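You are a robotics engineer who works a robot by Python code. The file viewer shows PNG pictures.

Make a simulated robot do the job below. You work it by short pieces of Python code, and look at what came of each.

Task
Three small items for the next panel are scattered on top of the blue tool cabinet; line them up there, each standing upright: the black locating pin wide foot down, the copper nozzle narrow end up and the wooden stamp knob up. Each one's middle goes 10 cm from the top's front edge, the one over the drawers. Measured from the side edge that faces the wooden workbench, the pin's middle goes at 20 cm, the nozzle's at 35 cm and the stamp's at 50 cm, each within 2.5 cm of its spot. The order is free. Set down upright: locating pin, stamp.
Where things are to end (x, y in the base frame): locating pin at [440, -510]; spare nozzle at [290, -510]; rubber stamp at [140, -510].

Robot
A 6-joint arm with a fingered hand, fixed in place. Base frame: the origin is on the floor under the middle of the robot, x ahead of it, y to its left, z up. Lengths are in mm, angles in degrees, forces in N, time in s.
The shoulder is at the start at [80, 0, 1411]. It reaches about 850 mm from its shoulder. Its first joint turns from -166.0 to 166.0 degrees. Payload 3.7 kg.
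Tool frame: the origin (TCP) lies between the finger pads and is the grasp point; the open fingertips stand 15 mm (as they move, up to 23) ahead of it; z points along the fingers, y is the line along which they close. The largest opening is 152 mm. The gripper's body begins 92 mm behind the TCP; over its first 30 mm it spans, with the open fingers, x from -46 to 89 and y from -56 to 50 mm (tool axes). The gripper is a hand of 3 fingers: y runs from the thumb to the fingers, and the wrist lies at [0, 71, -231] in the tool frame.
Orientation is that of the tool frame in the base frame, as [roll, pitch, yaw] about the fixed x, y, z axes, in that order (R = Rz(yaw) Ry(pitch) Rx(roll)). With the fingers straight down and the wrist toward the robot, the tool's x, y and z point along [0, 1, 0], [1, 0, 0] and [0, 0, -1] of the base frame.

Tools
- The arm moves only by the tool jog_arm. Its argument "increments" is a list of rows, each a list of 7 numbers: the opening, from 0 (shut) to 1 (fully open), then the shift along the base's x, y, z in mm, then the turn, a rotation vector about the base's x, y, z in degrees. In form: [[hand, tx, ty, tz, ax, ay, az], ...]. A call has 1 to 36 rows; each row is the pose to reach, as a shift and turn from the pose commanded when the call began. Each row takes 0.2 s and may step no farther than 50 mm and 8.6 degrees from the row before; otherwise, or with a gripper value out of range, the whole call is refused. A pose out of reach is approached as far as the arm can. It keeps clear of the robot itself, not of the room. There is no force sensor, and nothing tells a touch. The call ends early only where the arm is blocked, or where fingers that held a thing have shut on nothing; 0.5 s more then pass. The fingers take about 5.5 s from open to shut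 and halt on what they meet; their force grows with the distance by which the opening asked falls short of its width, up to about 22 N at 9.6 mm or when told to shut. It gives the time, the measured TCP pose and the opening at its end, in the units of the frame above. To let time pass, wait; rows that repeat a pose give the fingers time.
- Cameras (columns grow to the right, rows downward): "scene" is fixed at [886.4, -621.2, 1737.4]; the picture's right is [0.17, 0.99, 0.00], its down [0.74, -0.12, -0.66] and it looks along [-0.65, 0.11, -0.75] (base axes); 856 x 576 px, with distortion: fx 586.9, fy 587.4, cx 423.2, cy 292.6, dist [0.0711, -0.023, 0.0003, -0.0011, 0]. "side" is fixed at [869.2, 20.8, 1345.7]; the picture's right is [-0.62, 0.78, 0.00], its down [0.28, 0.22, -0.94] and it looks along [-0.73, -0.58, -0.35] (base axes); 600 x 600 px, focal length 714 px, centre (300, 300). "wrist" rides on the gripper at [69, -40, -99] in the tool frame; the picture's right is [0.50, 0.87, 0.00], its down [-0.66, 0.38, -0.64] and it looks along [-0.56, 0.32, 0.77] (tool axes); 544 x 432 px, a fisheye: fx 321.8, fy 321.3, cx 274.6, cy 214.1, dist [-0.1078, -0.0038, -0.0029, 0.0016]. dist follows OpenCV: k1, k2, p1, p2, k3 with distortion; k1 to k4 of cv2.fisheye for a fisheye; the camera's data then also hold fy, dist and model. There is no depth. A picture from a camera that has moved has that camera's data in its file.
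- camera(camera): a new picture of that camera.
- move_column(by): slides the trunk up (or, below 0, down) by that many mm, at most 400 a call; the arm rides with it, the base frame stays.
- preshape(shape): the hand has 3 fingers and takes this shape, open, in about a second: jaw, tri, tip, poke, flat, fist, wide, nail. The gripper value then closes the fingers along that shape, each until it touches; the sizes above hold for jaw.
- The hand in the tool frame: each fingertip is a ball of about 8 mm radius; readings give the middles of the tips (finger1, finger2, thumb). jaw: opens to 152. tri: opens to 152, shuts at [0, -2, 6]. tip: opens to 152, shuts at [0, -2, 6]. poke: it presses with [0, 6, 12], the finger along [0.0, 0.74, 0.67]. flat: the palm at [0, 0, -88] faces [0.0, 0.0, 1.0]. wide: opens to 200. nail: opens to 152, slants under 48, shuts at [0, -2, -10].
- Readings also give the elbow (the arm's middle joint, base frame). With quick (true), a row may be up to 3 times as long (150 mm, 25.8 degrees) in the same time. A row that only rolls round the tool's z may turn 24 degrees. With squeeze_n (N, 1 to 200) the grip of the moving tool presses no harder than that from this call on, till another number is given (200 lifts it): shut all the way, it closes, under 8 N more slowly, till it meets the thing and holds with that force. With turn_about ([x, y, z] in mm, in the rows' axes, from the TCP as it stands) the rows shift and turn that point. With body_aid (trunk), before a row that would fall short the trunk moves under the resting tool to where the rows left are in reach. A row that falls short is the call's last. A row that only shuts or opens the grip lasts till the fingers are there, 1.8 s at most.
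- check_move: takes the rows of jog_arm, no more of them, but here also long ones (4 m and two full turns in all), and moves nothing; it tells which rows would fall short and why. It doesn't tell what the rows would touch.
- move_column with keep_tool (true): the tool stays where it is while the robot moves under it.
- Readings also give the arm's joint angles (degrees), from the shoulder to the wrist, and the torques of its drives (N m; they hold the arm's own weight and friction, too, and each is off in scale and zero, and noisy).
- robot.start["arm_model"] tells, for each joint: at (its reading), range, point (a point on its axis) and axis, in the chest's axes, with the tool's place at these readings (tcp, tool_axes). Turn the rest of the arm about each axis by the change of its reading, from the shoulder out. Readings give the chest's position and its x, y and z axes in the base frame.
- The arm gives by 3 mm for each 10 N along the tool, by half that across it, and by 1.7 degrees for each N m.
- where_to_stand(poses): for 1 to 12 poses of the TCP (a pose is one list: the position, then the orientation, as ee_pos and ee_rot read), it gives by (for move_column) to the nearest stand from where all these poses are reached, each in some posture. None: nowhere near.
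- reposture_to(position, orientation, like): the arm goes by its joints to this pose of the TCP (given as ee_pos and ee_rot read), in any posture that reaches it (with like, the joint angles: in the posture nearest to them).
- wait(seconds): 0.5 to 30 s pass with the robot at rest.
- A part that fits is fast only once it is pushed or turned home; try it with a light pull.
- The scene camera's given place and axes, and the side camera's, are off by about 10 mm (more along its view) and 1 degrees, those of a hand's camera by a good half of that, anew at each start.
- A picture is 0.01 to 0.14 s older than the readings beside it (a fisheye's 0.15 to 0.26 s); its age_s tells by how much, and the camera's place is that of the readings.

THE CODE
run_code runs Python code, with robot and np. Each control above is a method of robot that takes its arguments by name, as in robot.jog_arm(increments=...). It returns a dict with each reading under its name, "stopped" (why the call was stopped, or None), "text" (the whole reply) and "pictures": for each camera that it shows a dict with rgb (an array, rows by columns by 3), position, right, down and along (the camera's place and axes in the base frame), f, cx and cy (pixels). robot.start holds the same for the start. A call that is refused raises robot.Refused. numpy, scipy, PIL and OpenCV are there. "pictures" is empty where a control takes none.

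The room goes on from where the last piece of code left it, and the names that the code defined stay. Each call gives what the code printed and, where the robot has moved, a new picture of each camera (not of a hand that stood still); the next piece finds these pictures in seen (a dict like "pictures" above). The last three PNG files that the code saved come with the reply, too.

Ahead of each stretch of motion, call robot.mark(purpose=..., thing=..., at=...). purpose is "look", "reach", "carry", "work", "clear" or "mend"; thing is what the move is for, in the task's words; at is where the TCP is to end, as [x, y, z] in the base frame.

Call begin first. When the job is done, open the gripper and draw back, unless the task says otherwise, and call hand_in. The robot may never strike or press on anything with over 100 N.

Request:
begin()

```text
The code runs in /workdir/runs/start0.
time_s: 0.0
ee_pos: [-151.9, -475.7, 1159.1]
ee_rot: [179.9, 0.0, 90.0]
opening: 152.0
shape: jaw
fingertips: [[73.1, 41.7, 5.8], [-73.3, 41.7, 6.3], [-0.2, -84.5, 6.8]]
joint angles: [108.8, 52.4, 0.0, 82.3, -41.4, -113.1, -133.1]
joint torques: [-0.16, 16.21, 0.49, 4.41, -0.55, 0.44, -0.06]
elbow: [-12.2, -276.0, 1229.8]
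trunk travel left (down, up): [-771.0, 69.0]
chest position: [-0.5, 0.2, 1409.9]
chest axes: [[1.0, 0.0, 0.0001], [0.0, 1.0, 0.0002], [-0.0001, -0.0002, 1.0]]
at 0 s; pictures: scene, wrist, side
```

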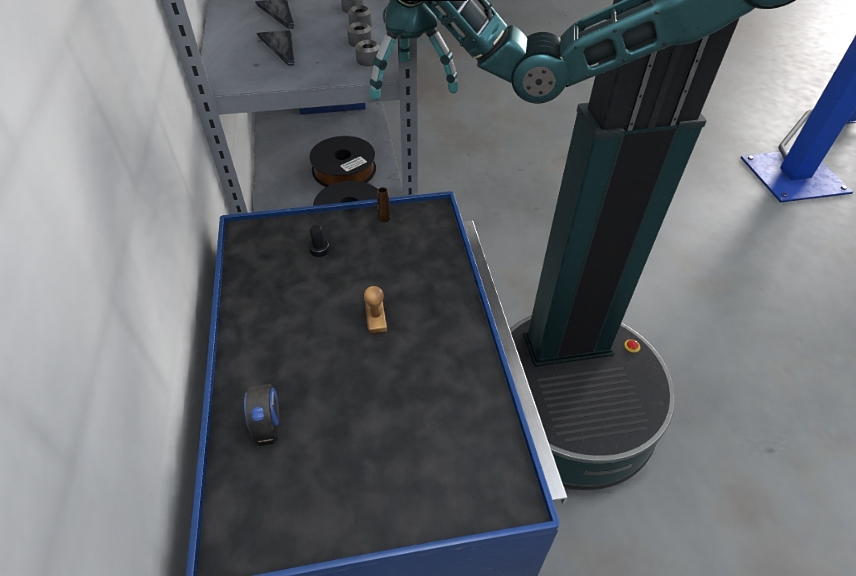

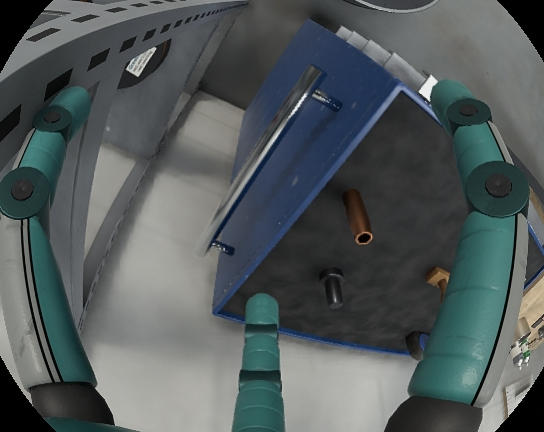

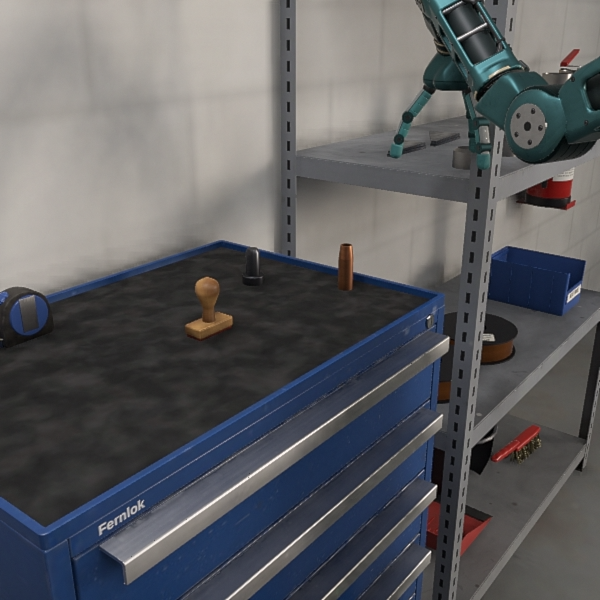

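```python
import cv2, json
from PIL import Image
S=robot.start
print({k:v for k,v in S.items() if k not in('pictures','text')})
for k,p in S['pictures'].items():
    print(k,{a:b for a,b in p.items() if a!='rgb'})
def crop(p,x0,y0,x1,y1,s,name,gam=1.0):
    im=p['rgb'][y0:y1,x0:x1]
    im=(255*(im/255.)**gam).astype(np.uint8)
    im=cv2.resize(im,None,fx=s,fy=s,interpolation=cv2.INTER_CUBIC)
    Image.fromarray(im).save(name)
P0=S['pictures']
crop(P0['scene'],290,170,420,350,6,'a.png',0.7)
crop(P0['side'],170,225,370,350,6,'b.png',0.7)
crop(P0['wrist'],300,170,470,330,6,'c.png',0.7)
```

```text
{'stopped': None, 'time_s': 0.0, 'ee_pos': [-151.9, -475.7, 1159.1], 'ee_rot': [179.9, 0.0, 90.0], 'opening': 152.0, 'shape': 'jaw', 'fingertips': [[73.1, 41.7, 5.8], [-73.3, 41.7, 6.3], [-0.2, -84.5, 6.8]], 'joint angles': [108.8, 52.4, 0.0, 82.3, -41.4, -113.1, -133.1], 'joint torques': [-0.16, 16.21, 0.49, 4.41, -0.55, 0.44, -0.06], 'elbow': [-12.2, -276.0, 1229.8], 'trunk travel left (down, up)': [-771.0, 69.0], 'chest position': [-0.5, 0.2, 1409.9], 'chest axes': [[1.0, 0.0, 0.0001], [0.0, 1.0, 0.0002], [-0.0001, -0.0002, 1.0]], 'arm_model': {'at': [108.84, 52.44, 0.0, 82.35, -41.37, -113.11, -133.07], 'range': [[-164.0, 164.0], [-66.0, 124.0], [0.0, 0.0], [2.0, 147.0], [-164.0, 164.0], [-115.0, 55.0], [-172.0, 172.0]], 'point': [[80.1, 0.3, 98.3], [80.1, 0.3, 0.1], [53.9, -76.6, -62.3], [-14.2, -276.1, -180.1], [-41.4, -355.7, -146.0], [-82.2, -475.2, -20.6], [-127.1, -475.2, -74.2]], 'axis': [[-0.0001, -0.0002, -1.0], [-0.9464, 0.3229, 0.0], [0.0, 0.0, 0.0], [-0.9464, 0.3229, 0.0], [-0.2291, -0.6715, 0.7047], [-0.5598, 0.6831, 0.469], [-0.6425, -0.0005, -0.7663]], 'slides': [False, False, False, False, False, False, False], 'tcp': [-152.8, -475.3, -251.2], 'tool_axes': [[0.0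, 1.0, -0.0006], [1.0, 0.0, 0.0004], [0.0004, -0.0006, -1.0]]}}
scene {'position': array([ 886.4, -621.2, 1737.4]), 'right': array([0.1652, 0.9863, 0.    ]), 'down': array([ 0.7421, -0.1243, -0.6587]), 'along': array([-0.6496,  0.1088, -0.7524]), 'f': 586.9, 'cx': 423.2, 'cy': 292.6, 'fy': 587.4, 'dist': array([ 0.0711, -0.023 ,  0.0003, -0.0011,  0.    ]), 'model': 'radial', 'age_s': 0.046}
wrist {'position': array([-193.6, -405.9, 1256.9]), 'right': array([8.652e-01, 5.015e-01, 4.000e-04]), 'down': array([ 0.3834, -0.662 ,  0.644 ]), 'along': array([ 0.3232, -0.557 , -0.765 ]), 'f': 321.8, 'cx': 274.6, 'cy': 214.1, 'fy': 321.3, 'dist': array([-0.1078, -0.0038, -0.0029,  0.0016]), 'model': 'fisheye', 'age_s': 0.217}
side {'position': array([ 869.2,   20.8, 1345.7]), 'right': array([-0.6242,  0.7813,  0.    ]), 'down': array([ 0.2758,  0.2203, -0.9356]), 'along': array([-0.731, -0.584, -0.353]), 'f': 713.7, 'cx': 300.0, 'cy': 300.0, 'age_s': 0.045}
at 0 s; pictures: a.png, b.png, c.png
```

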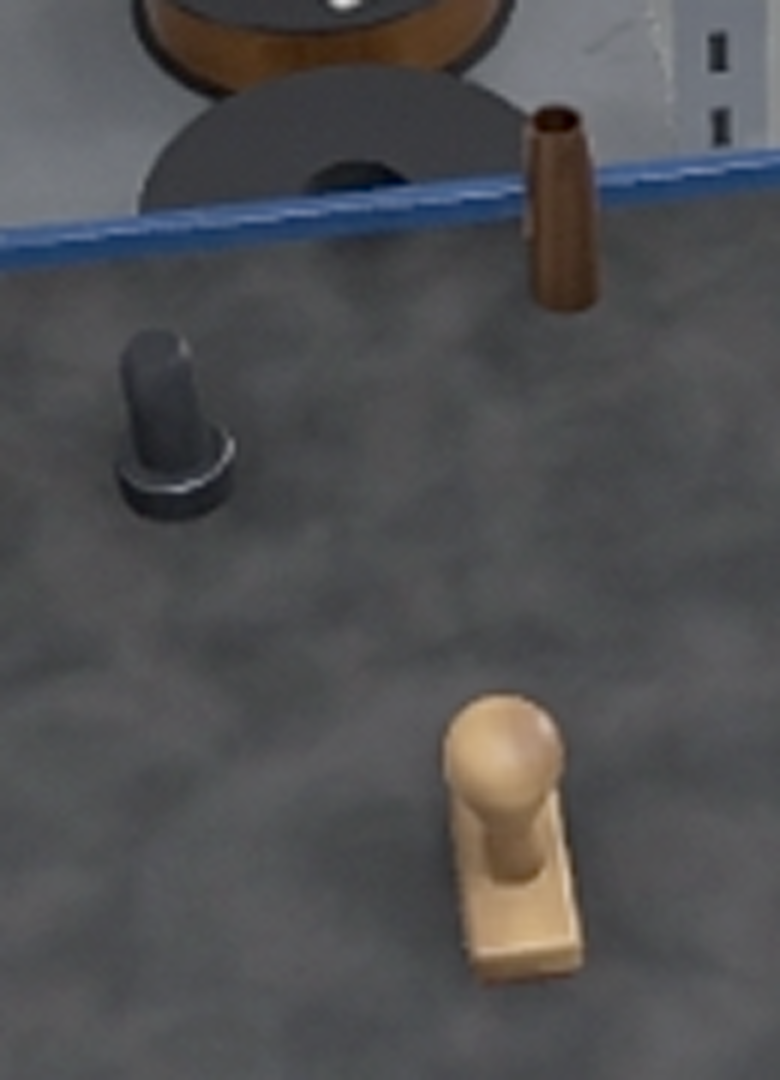

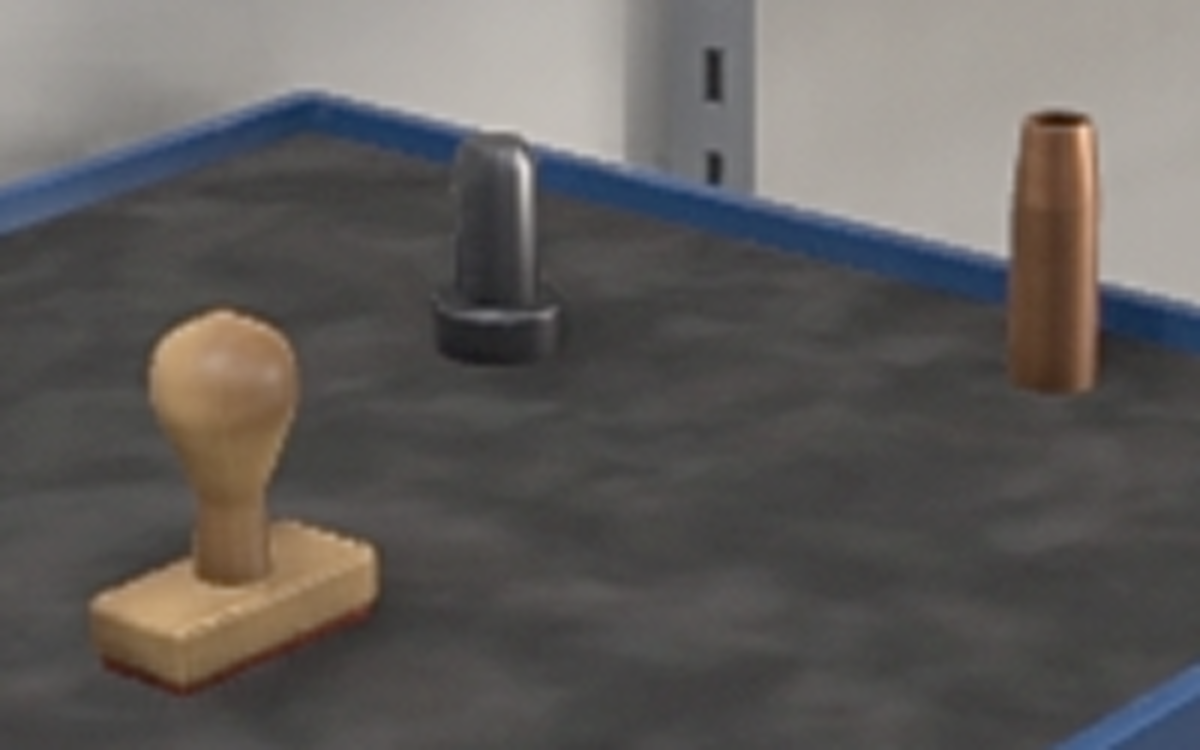

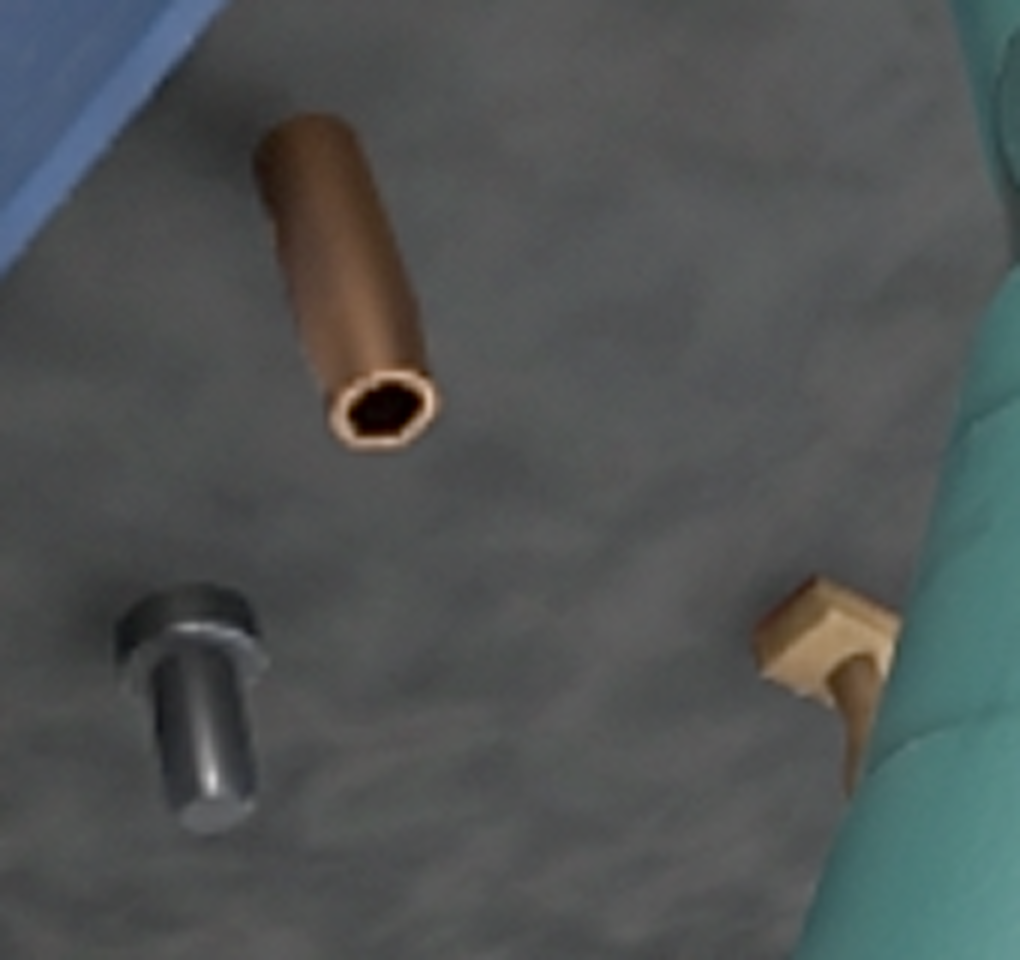

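```python
def tiles(lst,name,r=20,s=8,gam=0.7,ncol=4):
    ims=[]
    for p,(u,v) in lst:
        rgb=cv2.copyMakeBorder(p['rgb'],r,r,r,r,cv2.BORDER_CONSTANT)
        u0,v0=int(round(u)),int(round(v))
        im=rgb[v0:v0+2*r+1,u0:u0+2*r+1]
        im=(255*(im/255.)**gam).astype(np.uint8)
        im=cv2.resize(im,None,fx=s,fy=s,interpolation=cv2.INTER_CUBIC)
        c=(int((u-u0+r+.5)*s),int((v-v0+r+.5)*s))
        cv2.drawMarker(im,c,(255,0,0),cv2.MARKER_CROSS,10,1)
        cv2.putText(im,f"{u:.1f},{v:.1f}",(3,14),0,0.5,(255,255,0),1)
        ims.append(cv2.copyMakeBorder(im,0,2,0,2,cv2.BORDER_CONSTANT))
    while len(ims)%ncol: ims.append(ims[0]*0)
    Image.fromarray(np.vstack([np.hstack(ims[i:i+ncol]) for i in range(0,len(ims),ncol)])).save(name)
sc,si,wr=P0['scene'],P0['side'],P0['wrist']
tiles([(sc,(220,216)),(sc,(453,192)),(sc,(558,524)),(sc,(566,497)),
 (si,(221,240)),(si,(444,294)),(si,(43,535)),(si,(126,564)),
 (wr,(213,314)),(wr,(399,83)),(sc,(472,222)),(si,(449,337))],'a.png')
tiles([(sc,(376,95)),(sc,(453,88)),(sc,(404,57)),(si,(395,152)),(si,(484,163)),(wr,(75,100)),(wr,(447,95)),(wr,(262,307))],'b.png')
```

```text
at 0 s; pictures: a.png, b.png
```

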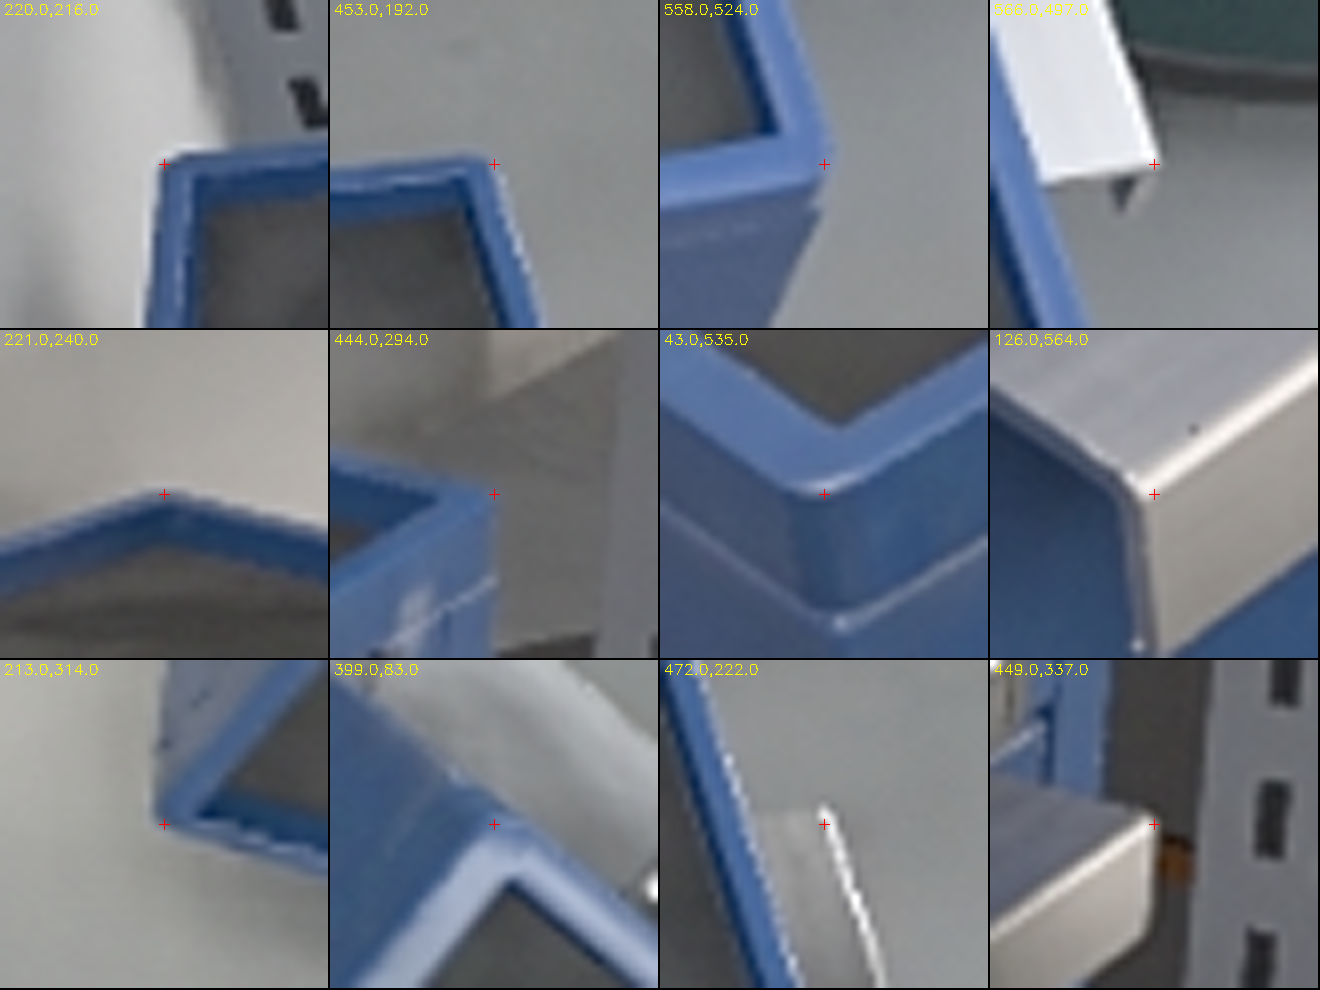

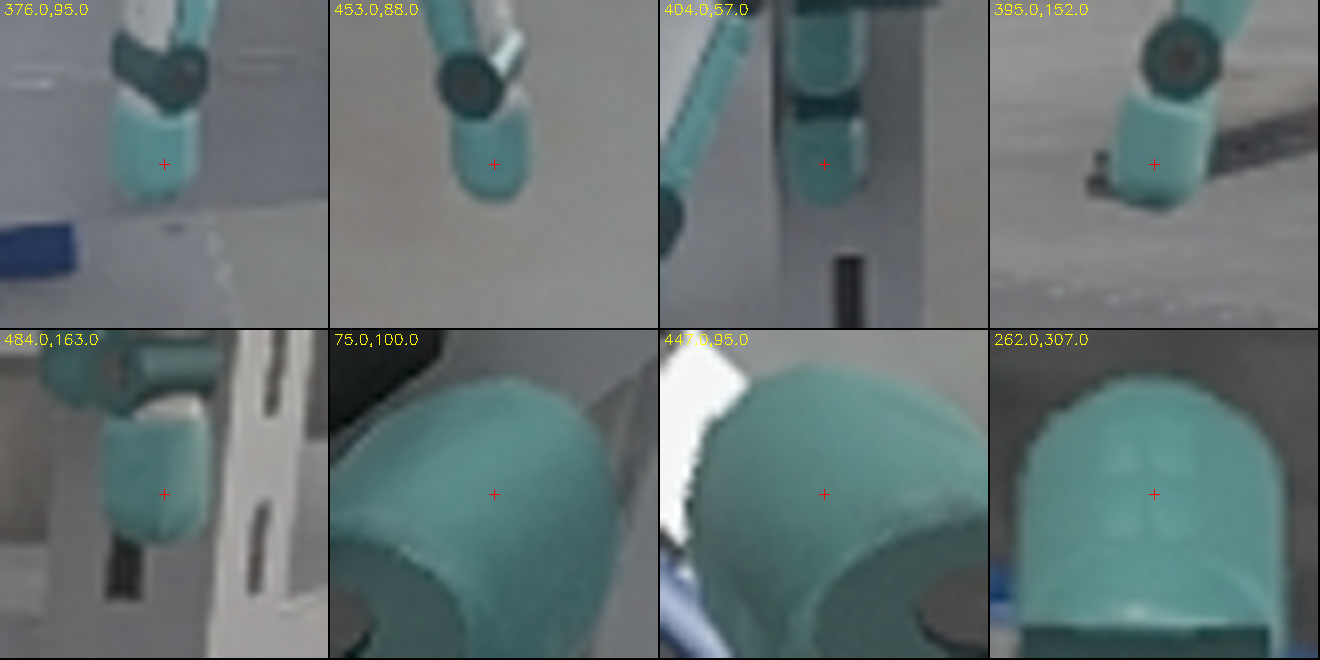

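```python
from scipy.spatial.transform import Rotation as Rot
from scipy.optimize import least_squares
def camR(p):
    M=np.array([p['right'],p['down'],p['along']]).T
    U,_,V=np.linalg.svd(M); return U@V
def proj(p,X,d=None):
    R=camR(p); c=np.array(p['position'],float)
    if d is not None:
        c=c+R@d[:3]; R=R@Rot.from_rotvec(np.radians(d[3:6])).as_matrix()
    q=(np.atleast_2d(X)-c)@R
    m=p.get('model'); fy=p.get('fy',p['f'])
    if m=='fisheye':
        r=np.hypot(q[:,0],q[:,1]); th=np.arctan2(r,q[:,2]); k=p['dist']
        td=th*(1+k[0]*th**2+k[1]*th**4+k[2]*th**6+k[3]*th**8)
        x=q[:,0]/r*td; y=q[:,1]/r*td
    else:
        x=q[:,0]/q[:,2]; y=q[:,1]/q[:,2]
        if m=='radial':
            k1,k2,p1,p2,k3=p['dist']; r2=x*x+y*y; f=1+k1*r2+k2*r2**2+k3*r2**3
            x,y=x*f+2*p1*x*y+p2*(r2+2*x*x), y*f+p1*(r2+2*y*y)+2*p2*x*y
    o=np.c_[p['f']*x+p['cx'],fy*y+p['cy']]
    return o[0] if np.ndim(X)==1 else o
def Rtool(r): return Rot.from_euler('xyz',r['ee_rot'],degrees=True).as_matrix()
def tips(r): return np.array(r['fingertips'])@Rtool(r).T+np.array(r['ee_pos'])
T=tips(S); print(T)
for k in P0: print(k,proj(P0[k],T).round(1).tolist())
def z(x0,y0,s,u,v): return (x0+(u+.5)/s-.5, y0+(v+.5)/s-.5)
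obs=[ # name, cam key, pic, uv
('cBL','scene',sc,(223.6,217.7)),('cFL','scene',sc,(449.6,194)),('cFR','scene',sc,(552.6,520)),
('cBL','side',si,(221.5,241.5)),('cFL','side',si,(438.5,294.3)),('cFR','side',si,(44.8,526.7)),
('cBL','wrist',wr,(217,312.5)),('cFL','wrist',wr,(401.3,89.3)),
('hR','scene',sc,(566.5,497)),('hR','side',si,(123.8,563.5)),
('hL','scene',sc,(472,220)),('hL','side',si,(449,336.5)),
('ntop','scene',sc,z(290,170,6,555,119)),('ntop','side',si,z(170,225,6,1058,119)),('ntop','wrist',wr,z(300,170,6,384,408)),
('ptop','scene',sc,z(290,170,6,155,343)),('ptop','side',si,z(170,225,6,494,138)),('ptop','wrist',wr,z(300,170,6,213,813)),
('knob','scene',sc,z(290,170,6,503,752)),('knob','side',si,z(170,225,6,224,380)),
]
fixed=[('scene',sc,T[0],(452.6,88)),('scene',sc,T[1],(374.8,94.5)),('scene',sc,T[2],(404.3,57.7)),
('side',si,T[0],(483,163)),('side',si,T[1],(395.3,151.5)),
('wrist',wr,T[1],(261.7,308)),('wrist',wr,T[2],(73,103)),('wrist',wr,T[0],(448,97))]
CK=['scene','side','wrist']
def ba(obs,fixed,verbose=True):
    names=sorted({o[0] for o in obs})
    def res(x):
        D={k:x[6*i:6*i+6] for i,k in enumerate(CK)}
        Pt={n:x[18+3*i:21+3*i] for i,n in enumerate(names)}
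        r=[]
        for n,k,p,uv in obs: r+=list((proj(p,Pt[n],D[k])-uv)/0.6)
        for k,p,X,uv in fixed: r+=list((proj(p,X,D[k])-uv)/(3 if k=='wrist' else 0.8))
        for k in CK:
            s=0.6 if k=='wrist' else 1
            r+=list(D[k]/(s*np.array([7,7,12,.7,.7,.7])))
        r+=[(Pt['cBL'][2]-Pt['cFL'][2])/.7,(Pt['cFR'][2]-Pt['cFL'][2])/.7]
        return np.array(r)
    x0=np.r_[np.zeros(18),np.tile([200,-600,950.],len(names))]
    s=least_squares(res,x0); x=s.x
    D={k:x[6*i:6*i+6] for i,k in enumerate(CK)}
    Pt={n:x[18+3*i:21+3*i] for i,n in enumerate(names)}
    sd=np.sqrt(np.diag(np.linalg.inv(s.jac.T@s.jac)))
    if verbose:
        print('cost',s.cost)
        for k in D: print(k,D[k].round(2))
        for i,n in enumerate(names): print(n,Pt[n].round(1),sd[18+3*i:21+3*i].round(1))
        print([(n,k,(proj(p,Pt[n],D[k])-uv).round(1).tolist()) for n,k,p,uv in obs])
        print([(k,(proj(p,X,D[k])-uv).round(1).tolist()) for k,p,X,uv in fixed])
    return D,Pt
D,Pt=ba(obs,fixed)
```

```text
[[-110.18994061 -402.6        1153.37278903]
 [-110.18906794 -549.         1152.87278979]
 [-236.38800307 -475.9        1152.15253011]]
scene [[450.3, 89.0], [372.7, 96.1], [402.0, 59.5]]
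wrist [[457.7, 122.7], [275.2, 312.8], [95.7, 121.2]]
side [[494.2, 173.0], [406.2, 162.4], [484.8, 157.3]]
cost 9.31981672531505
scene [-5.31  2.76  9.82  0.16  0.02  0.05]
side [ 6.14  5.66 -2.56 -0.53  0.51  0.11]
wrist [ 7.63  6.1   8.3  -0.28  0.26  0.01]
cBL [ -32.1 -861.   968.2] [2.3 2.6 1.5]
cFL [ -31.8 -418.1  968.4] [1.4 1.  1.4]
cFR [ 629.3 -416.3  968.5] [4.1 3.1 1.6]
hL [   6.2 -377.6  925.3] [2.5 1.5 2. ]
hR [ 588.3 -375.6  925.7] [3.9 3.  2. ]
knob [ 259.6 -602.1 1021.3] [2.6 2.  1.7]
ntop [   9.3 -557.  1029.6] [1.5 1.1 1.2]
ptop [  76.8 -686.5 1015.8] [2.  1.7 1.5]
[('cBL', 'scene', [0.2, -0.2]), ('cFL', 'scene', [0.0, -0.3]), ('cFR', 'scene', [-0.1, -0.1]), ('cBL', 'side', [-0.3, -0.0]), ('cFL', 'side', [-0.1, 0.3]), ('cFR', 'side', [-0.0, 0.1]), ('cBL', 'wrist', [-0.1, 0.1]), ('cFL', 'wrist', [-0.0, 0.0]), ('hR', 'scene', [0.0, -0.0]), ('hR', 'side', [-0.0, 0.0]), ('hL', 'scene', [-0.0, 0.0]), ('hL', 'side', [0.0, -0.0]), ('ntop', 'scene', [0.0, 0.2]), ('ntop', 'side', [-0.1, -0.3]), ('ntop', 'wrist', [-0.0, -0.1]), ('ptop', 'scene', [-0.4, 0.3]), ('ptop', 'side', [0.4, -0.0]), ('ptop', 'wrist', [0.1, 0.1]), ('knob', 'scene', [-0.1, 0.2]), ('knob', 'side', [0.1, -0.1])]
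[('scene', [0.4, -0.6]), ('scene', [0.0, 0.1]), ('scene', [-0.1, 0.3]), ('side', [-0.2, -0.5]), ('side', [0.2, 0.7]), ('wrist', [-1.1, -2.3]), ('wrist', [1.1, 1.1]), ('wrist', [1.3, 1.7])]
at 0 s; pictures: none, as the robot has not moved
```

```python
def bp(p,k,uv,zz):
    s=least_squares(lambda x: proj(p,np.r_[x,zz],D[k])-uv,[150,-600.]); return np.r_[s.x,zz]
def tri(lst):
    s=least_squares(lambda x: np.concatenate([proj(p,x,D[k])-uv for k,p,uv in lst]),[150,-600.,1000]); return s.x,s.fun
def overlay(p,k,box,s,curves,name=None,gam=0.7):
    x0,y0,x1,y1=box
    im=p['rgb'][y0:y1,x0:x1]; im=(255*(im/255.)**gam).astype(np.uint8)
    im=cv2.resize(im,None,fx=s,fy=s,interpolation=cv2.INTER_CUBIC)
    for c in curves:
        uv=(proj(p,np.array(c),D[k])-[x0,y0]+.5)*s-.5
        cv2.polylines(im,[(uv*16).astype(np.int32)],False,(0,255,0),1,cv2.LINE_AA,4)
    if name: Image.fromarray(im).save(name)
    return im
def circ(x,y,zz,r):
    a=np.linspace(0,2*np.pi,40); return np.c_[x+r*np.cos(a),y+r*np.sin(a),np.full(40,zz)]
# stamp base corners
print(tri([('scene',sc,z(290,170,6,581,970)),('side',si,z(170,225,6,182,697))]))
print(tri([('scene',sc,z(290,170,6,478,984)),('side',si,z(170,225,6,98,664))]))
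print(tri([('scene',sc,z(290,170,6,581,943)),('side',si,z(170,225,6,180,640))]))
print(tri([('scene',sc,z(290,170,6,473,955)),('side',si,z(170,225,6,89,604))]))
print(tri([('wrist',wr,z(300,170,6,832,608)),('side',si,z(170,225,6,378,548))]))
print('mat corner',tri([('scene',sc,(225.3,222)),('side',si,(221.8,246.8))]))
Z=957
cur=[circ(9.3,-557,Z,12),circ(9.3,-557,1005,12),circ(9.3,-557,1029.6,9.5),
 circ(76.8,-686.5,Z,17),circ(76.8,-686.5,Z+13,17),circ(76.8,-686.5,1008,11),circ(76.8,-686.5,1015.8,7),
 circ(259.6,-602.1,1021.3,16),circ(259.6,-602.1,Z+17,8)]
overlay(sc,'scene',(290,170,420,350),6,cur,'a.png');overlay(si,'side',(170,225,370,350),6,cur,'b.png');overlay(wr,'wrist',(300,170,470,330),6,cur,'c.png');
```

```text
(array([ 289.85312292, -587.91719866,  961.16557003]), array([-0.12078369,  0.57584307,  0.33204275, -0.31494808]))
(array([ 288.34147491, -615.93690799,  960.27988468]), array([-0.02554901,  0.12511034,  0.07375715, -0.06953733]))
(array([ 290.49427519, -587.25373222,  974.64116641]), array([-0.05607534,  0.26158426,  0.15133477, -0.1443247 ]))
(array([ 289.46560851, -616.40555551,  974.75253287]), array([-0.02138362,  0.1024976 ,  0.06070952, -0.05753442]))
(array([ 227.71575218, -588.4500112 ,  974.54507317]), array([-0.03312751,  0.40784779,  0.21808047,  0.25824795]))
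mat corner (array([ -32.10674798, -860.77718387,  957.55781229]), array([ 0.1030352 , -0.37597344, -0.25893155,  0.26418383]))
at 0 s; pictures: a.png, b.png, c.png
```

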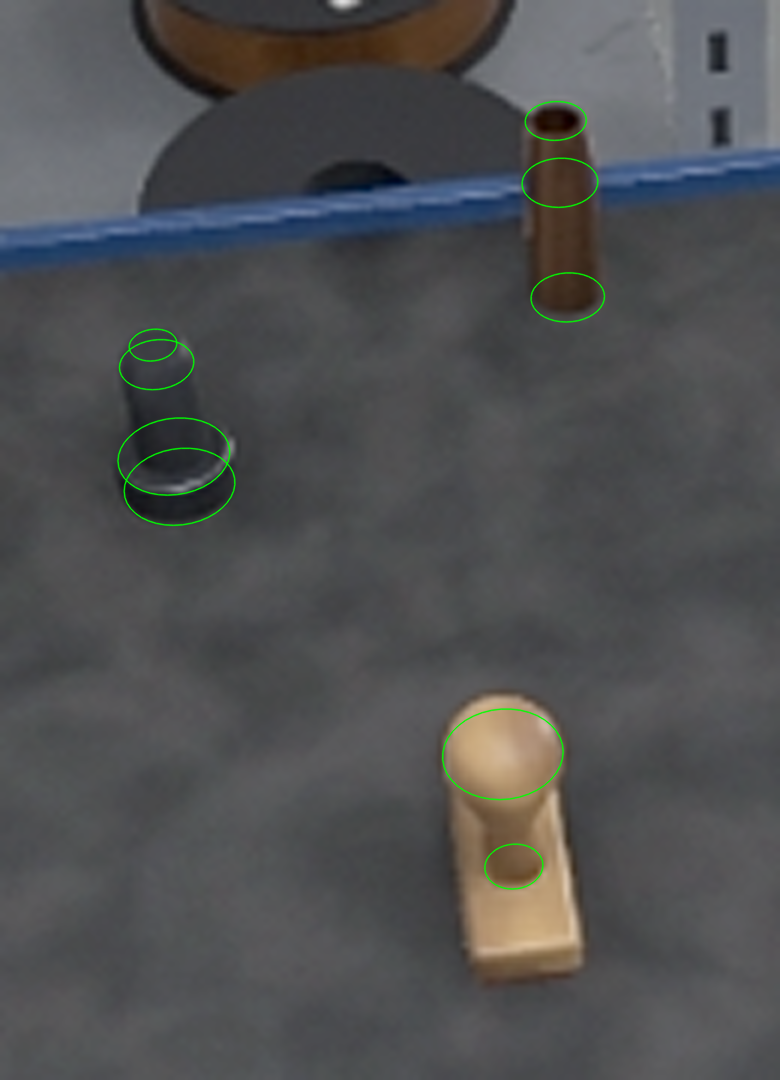

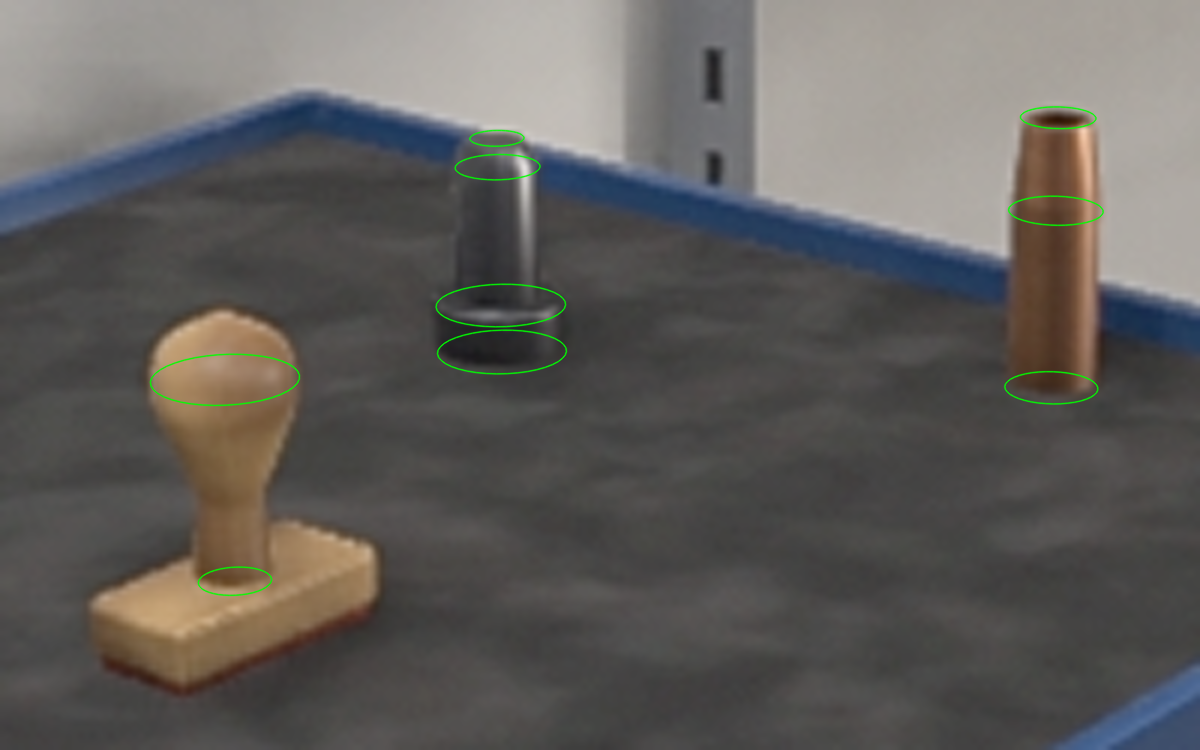

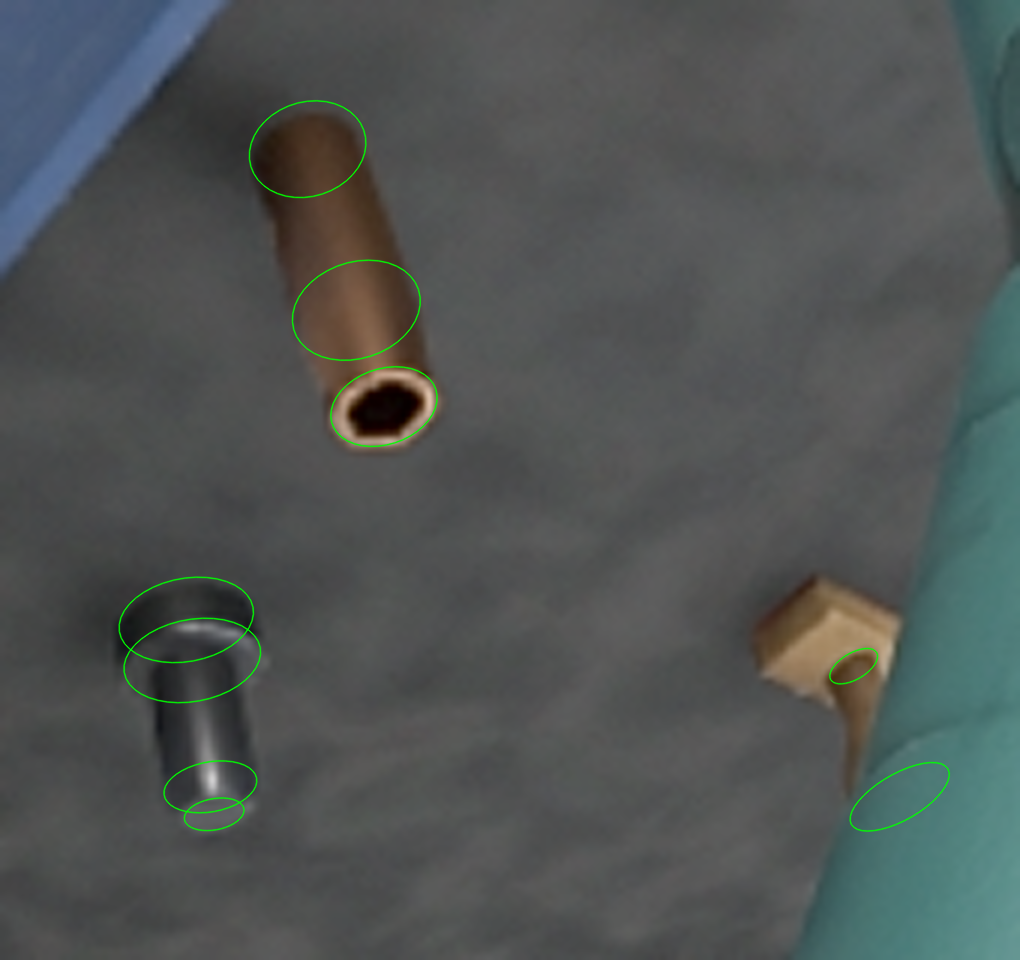

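```python
AM=S['arm_model']
def fk(q,chest=np.array(S['chest position'])):
    R=np.eye(3); t=np.zeros(3); pts=[]
    for i in range(7):
        a=np.array(AM['axis'][i]); p=np.array(AM['point'][i])
        pts.append(R@p+t+chest)
        if i==2: continue
        Ri=Rot.from_rotvec(a*np.radians(q[i]-AM['at'][i])).as_matrix()
        t=t+R@(p-Ri@p); R=R@Ri
    return R@np.array(AM['tcp'])+t+chest, R@np.array(AM['tool_axes']).T, np.array(pts)
def Rd(yaw): return Rot.from_euler('xyz',[180,0,yaw],degrees=True).as_matrix()
def ik(pos,R,q0):
    def f(x):
        q=np.insert(x,2,0); p,Rr,_=fk(q)
        return np.r_[p-pos,300*Rot.from_matrix(Rr@R.T).as_rotvec()]
    s=least_squares(f,np.delete(q0,2)); return np.insert(s.x,2,0),s.cost
for yaw in (90,120,150,180):
    print('yaw',yaw); q=np.array(AM['at'])
    for p in [(9,-557,1100),(9,-557,1005),(290,-510,1100),(290,-510,1005),(259,-602,1020),(140,-510,1020),(140,-510,1100),(77,-686,1000),(77,-686,1100),(440,-510,1000),(440,-510,1130)]:
        q,c=ik(np.array(p),Rd(yaw),q); print(p,q.round(0),round(c,2),'elbow',fk(q)[2][3].round(0))
```

```text
yaw 90
(9, -557, 1100) [  90.   57.    0.   58.  -43. -109. -106.] 0.0 elbow [  80. -305. 1253.]
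(9, -557, 1005) [ 90.  53.   0.  45. -40. -96. -95.] 0.0 elbow [  80. -293. 1232.]
(290, -510, 1100) [  61.   64.    0.   42.  -41. -121.  -78.] 0.0 elbow [ 235. -281. 1291.]
(290, -510, 1005) [  61.   67.    0.   14.  -35. -101.  -62.] 0.45 elbow [ 238. -287. 1312.]
(259, -602, 1020) [ 68.  70.   0.  14. -37. -94. -66.] 1276.3 elbow [ 207. -307. 1326.]
(140, -510, 1020) [ 76.  89.   0. -37. -42. -70. -55.] 0.0 elbow [ 165. -331. 1439.]
(140, -510, 1100) [ 76. 100.   0. -44. -41. -73. -57.] 0.0 elbow [ 162. -319. 1506.]
(77, -686, 1000) [ 85.  69.   0.  14. -40. -79. -77.] 3522.69 elbow [ 111. -329. 1318.]
(77, -686, 1100) [ 84.  77.   0.  14. -40. -87. -83.] 2338.36 elbow [ 112. -339. 1368.]
(440, -510, 1000) [  50.   69.    0.   14.  -30. -100.  -50.] 2198.65 elbow [ 293. -253. 1319.]
(440, -510, 1130) [  50.   80.    0.   14.  -32. -112.  -57.] 1204.0 elbow [ 301. -261. 1386.]
yaw 120
(9, -557, 1100) [  91.   50.    0.   73.  -34.  -98. -134.] 0.0 elbow [  75. -283. 1217.]
(9, -557, 1005) [  91.   44.    0.   64.  -34.  -85. -125.] 0.0 elbow [  75. -262. 1189.]
(290, -510, 1100) [  60.   55.    0.   63.  -43. -110. -109.] 0.0 elbow [ 228. -259. 1241.]
(290, -510, 1005) [ 60.  50.   0.  52. -41. -99. -98.] 0.0 elbow [ 221. -246. 1217.]
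(259, -602, 1020) [ 67.  69.   0.  14. -40. -77. -90.] 269.46 elbow [ 209. -305. 1322.]
(140, -510, 1020) [ 76.  94.   0. -51. -58. -47. -63.] 0.0 elbow [ 164. -327. 1466.]
(140, -510, 1100) [ 76. 105.   0. -57. -54. -50. -69.] 0.0 elbow [ 159. -310. 1533.]
(77, -686, 1000) [  85.   68.    0.   14.  -40.  -62. -101.] 1643.56 elbow [ 108. -328. 1314.]
(77, -686, 1100) [  85.   77.    0.   14.  -38.  -70. -108.] 830.16 elbow [ 109. -338. 1366.]
(440, -510, 1000) [ 49.  68.   0.  14. -39. -86. -74.] 874.25 elbow [ 298. -246. 1314.]
(440, -510, 1130) [ 48.  80.   0.  14. -39. -97. -82.] 274.53 elbow [ 307. -255. 1383.]
yaw 150
(9, -557, 1100) [  94.   46.    0.   82.  -16.  -91. -160.] 0.0 elbow [  61. -268. 1198.]
(9, -557, 1005) [  94.   39.    0.   74.  -17.  -76. -155.] 0.0 elbow [  62. -241. 1167.]
(290, -510, 1100) [  61.   48.    0.   77.  -34. -100. -135.] 0.0 elbow [ 213. -243. 1209.]
(290, -510, 1005) [  61.   42.    0.   68.  -33.  -87. -126.] 0.0 elbow [ 202. -222. 1179.]
(259, -602, 1020) [  68.   63.    0.   26.  -34.  -66. -121.] 0.0 elbow [ 198. -298. 1289.]
(140, -510, 1020) [  78.   33.    0.   88.  -25.  -89. -145.] 0.0 elbow [ 125. -212. 1145.]
(140, -510, 1100) [  78.   40.    0.   94.  -26. -101. -151.] 0.0 elbow [ 131. -242. 1173.]
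(77, -686, 1000) [  87.   67.    0.   14.  -28.  -45. -133.] 667.71 elbow [  96. -328. 1311.]
(77, -686, 1100) [  87.   77.    0.   14.  -25.  -55. -139.] 185.64 elbow [  97. -339. 1365.]
(440, -510, 1000) [ 49.  67.   0.  14. -40. -69. -98.] 103.19 elbow [ 296. -246. 1310.]
(440, -510, 1130) [  49.   87.    0.   -3.  -40.  -73. -100.] 0.0 elbow [ 306. -257. 1425.]
yaw 180
(9, -557, 1100) [  98.   45.    0.   84.    5.  -89. -186.] 0.0 elbow [  41. -263. 1194.]
(9, -557, 1005) [  98.   38.    0.   76.    6.  -74. -188.] 0.0 elbow [  45. -235. 1163.]
(290, -510, 1100) [  64.   44.    0.   85.  -16.  -92. -161.] 0.0 elbow [ 193. -237. 1190.]
(290, -510, 1005) [  64.   37.    0.   77.  -16.  -78. -156.] 0.0 elbow [ 181. -211. 1160.]
(259, -602, 1020) [  71.   54.    0.   46.  -13.  -62. -159.] 0.0 elbow [ 175. -281. 1239.]
(140, -510, 1020) [  82.   31.    0.   92.   -5.  -84. -173.] 0.0 elbow [ 108. -204. 1136.]
(140, -510, 1100) [  82.   38.    0.   98.   -5.  -97. -175.] 0.0 elbow [ 112. -236. 1164.]
(77, -686, 1000) [  90.   67.    0.   14.    0.  -38. -180.] 409.4 elbow [  78. -328. 1310.]
(77, -686, 1100) [  90.   77.    0.   14.    0.  -49. -180.] 61.74 elbow [  78. -340. 1365.]
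(440, -510, 1000) [  51.   76.    0.   -8.  -38.  -41. -117.] 0.0 elbow [ 295. -262. 1362.]
(440, -510, 1130) [  51.   97.    0.  -27.  -37.  -43. -119.] 0.0 elbow [ 292. -259. 1484.]
at 0 s; pictures: none, as the robot has not moved
```

```python
from scipy.interpolate import BSpline
from scipy.spatial.transform import Slerp
cmd={'p':np.array(S['ee_pos']),'R':Rd(90),'g':1.0}
def plan(ctrl,R1,g1,n,rot_span=(0,1),g_span=(0,1)):
    C=np.array([cmd['p']]+[np.array(c,float) for c in ctrl]); k=min(2,len(C)-1)
    kn=np.r_[np.zeros(k),np.linspace(0,1,len(C)-k+1),np.ones(k)]
    X=BSpline(kn,C,k)(np.linspace(0,1,600)); L=np.r_[0,np.cumsum(np.linalg.norm(np.diff(X,axis=0),axis=1))]
    rv=Rot.from_matrix(R1@cmd['R'].T).as_rotvec(degrees=True); rows=[]
    for i in range(1,n+1):
        t=i/n; s=t*t*(3-2*t)
        p=np.array([np.interp(s*L[-1],L,X[:,j]) for j in range(3)])
        a=np.clip((t-rot_span[0])/(rot_span[1]-rot_span[0]),0,1); a=a*a*(3-2*a)
        b=np.clip((t-g_span[0])/(g_span[1]-g_span[0]),0,1)
        rows.append([float(cmd['g']+(g1-cmd['g'])*b)]+list(map(float,p-cmd['p']))+list(map(float,rv*a)))
    return rows
def show(r): print({k:r[k] for k in ('stopped','time_s','ee_pos','ee_rot','opening','fingertips','joint angles','joint torques','chest position') if k in r})
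def go(rows,**kw):
    r=robot.jog_arm(increments=rows,**kw); l=rows[-1]
    if r['stopped']: cmd.update(p=np.array(r['ee_pos']),R=Rtool(r),g=l[0])
    else: cmd.update(p=cmd['p']+l[1:4],R=Rot.from_rotvec(l[4:7],degrees=True).as_matrix()@cmd['R'],g=l[0])
    show(r); return r
rows=plan([(0,-553,1130),(9.3,-557,1065)],Rd(125),64/152,16,rot_span=(0,.85))
c=robot.check_move(increments=rows); print(c['text'])
```

```text
every row is in reach
fingertips at the last pose, as now bent (base frame): [[1.0, -473.0, 1059.0], [85.0, -593.0, 1059.0], [-60.0, -605.0, 1059.0]]
at 0 s; pictures: scene, wrist, side
```

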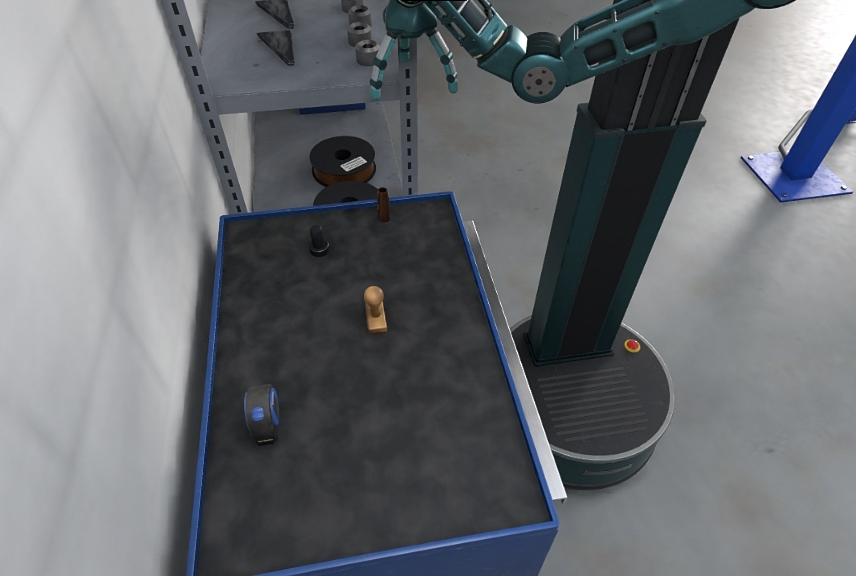

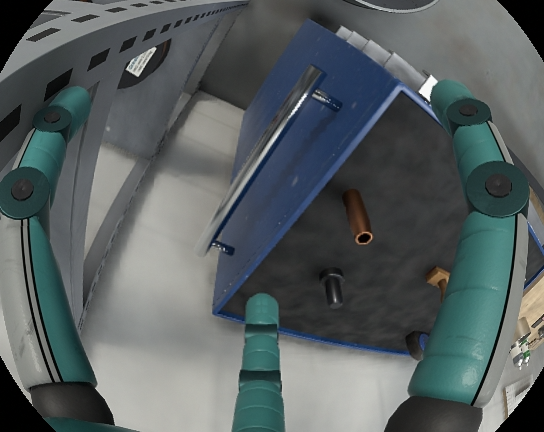

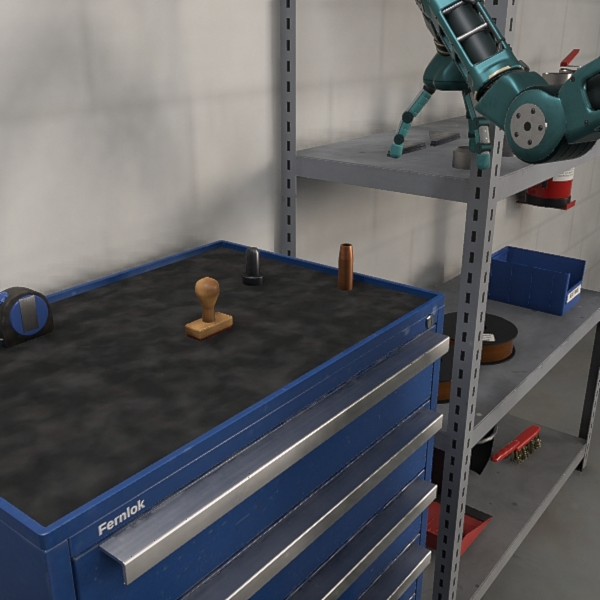

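```python
robot.mark(purpose='reach',thing='copper nozzle',at=[9,-557,1003])
r1=go(rows)
```

```text
{'stopped': None, 'time_s': 3.7, 'ee_pos': [7.7, -558.2, 1065.5], 'ee_rot': [179.8, 0.2, 124.8], 'opening': 57.6, 'fingertips': [[27.2, 15.9, 3.7], [-26.6, 16.4, 4.6], [-0.6, -35.0, 3.8]], 'joint angles': [91.7, 46.4, 0.0, 72.3, -30.9, -92.1, -135.0], 'joint torques': [-0.25, 15.8, 0.23, 5.66, -0.58, 0.41, -0.08], 'chest position': [-0.5, 0.2, 1409.9]}
at 4 s; pictures: scene, wrist, side
```

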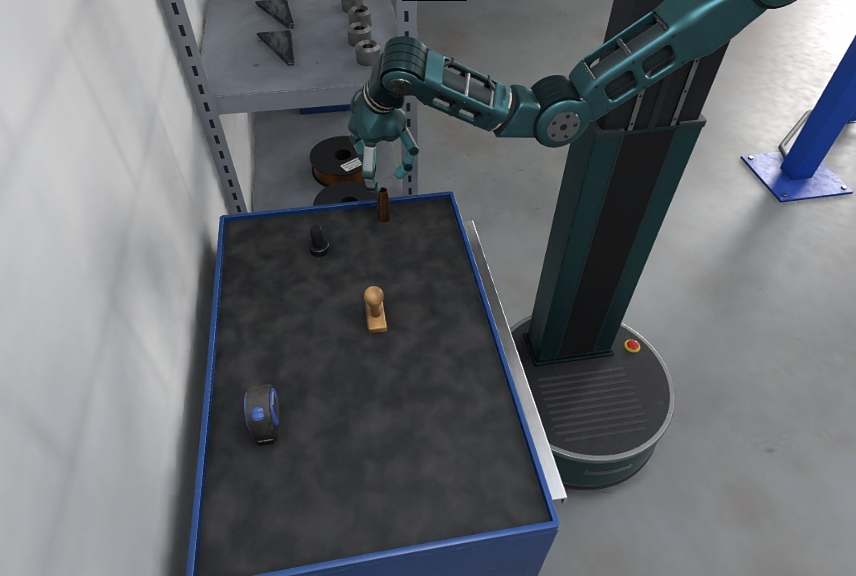

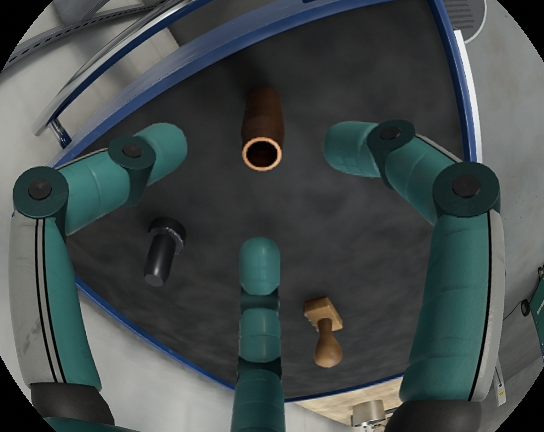

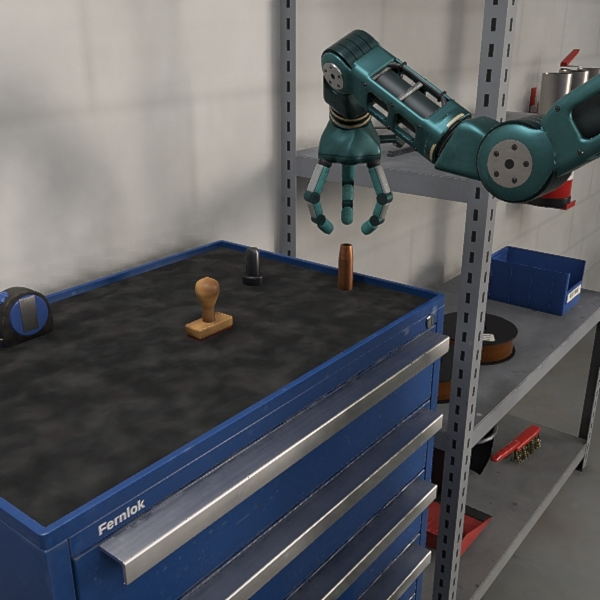

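```python
P1=dict(seen); w1=P1['wrist']; T1=tips(r1)
print(w1['position'], (w1['position']-r1['ee_pos'])@Rtool(r1), (wr['position']-S['ee_pos'])@Rtool(S))
L=[(w1,proj(w1,Pt[n],D['wrist'])) for n in ('ntop','ptop','knob')]+[(w1,u) for u in proj(w1,T1,D['wrist'])]
tiles(L,'a.png',r=32,s=6,ncol=3)
tiles([(P1[k],u) for k in ('scene','side') for u in proj(P1[k],T1,D[k])],'b.png',ncol=3)
```

```text
[ -65.8 -523.2 1164.7] [ 70.34096627 -40.03211418 -99.58648652] [ 69.8        -41.52924337 -97.87263123]
at 4 s; pictures: a.png, b.png
```

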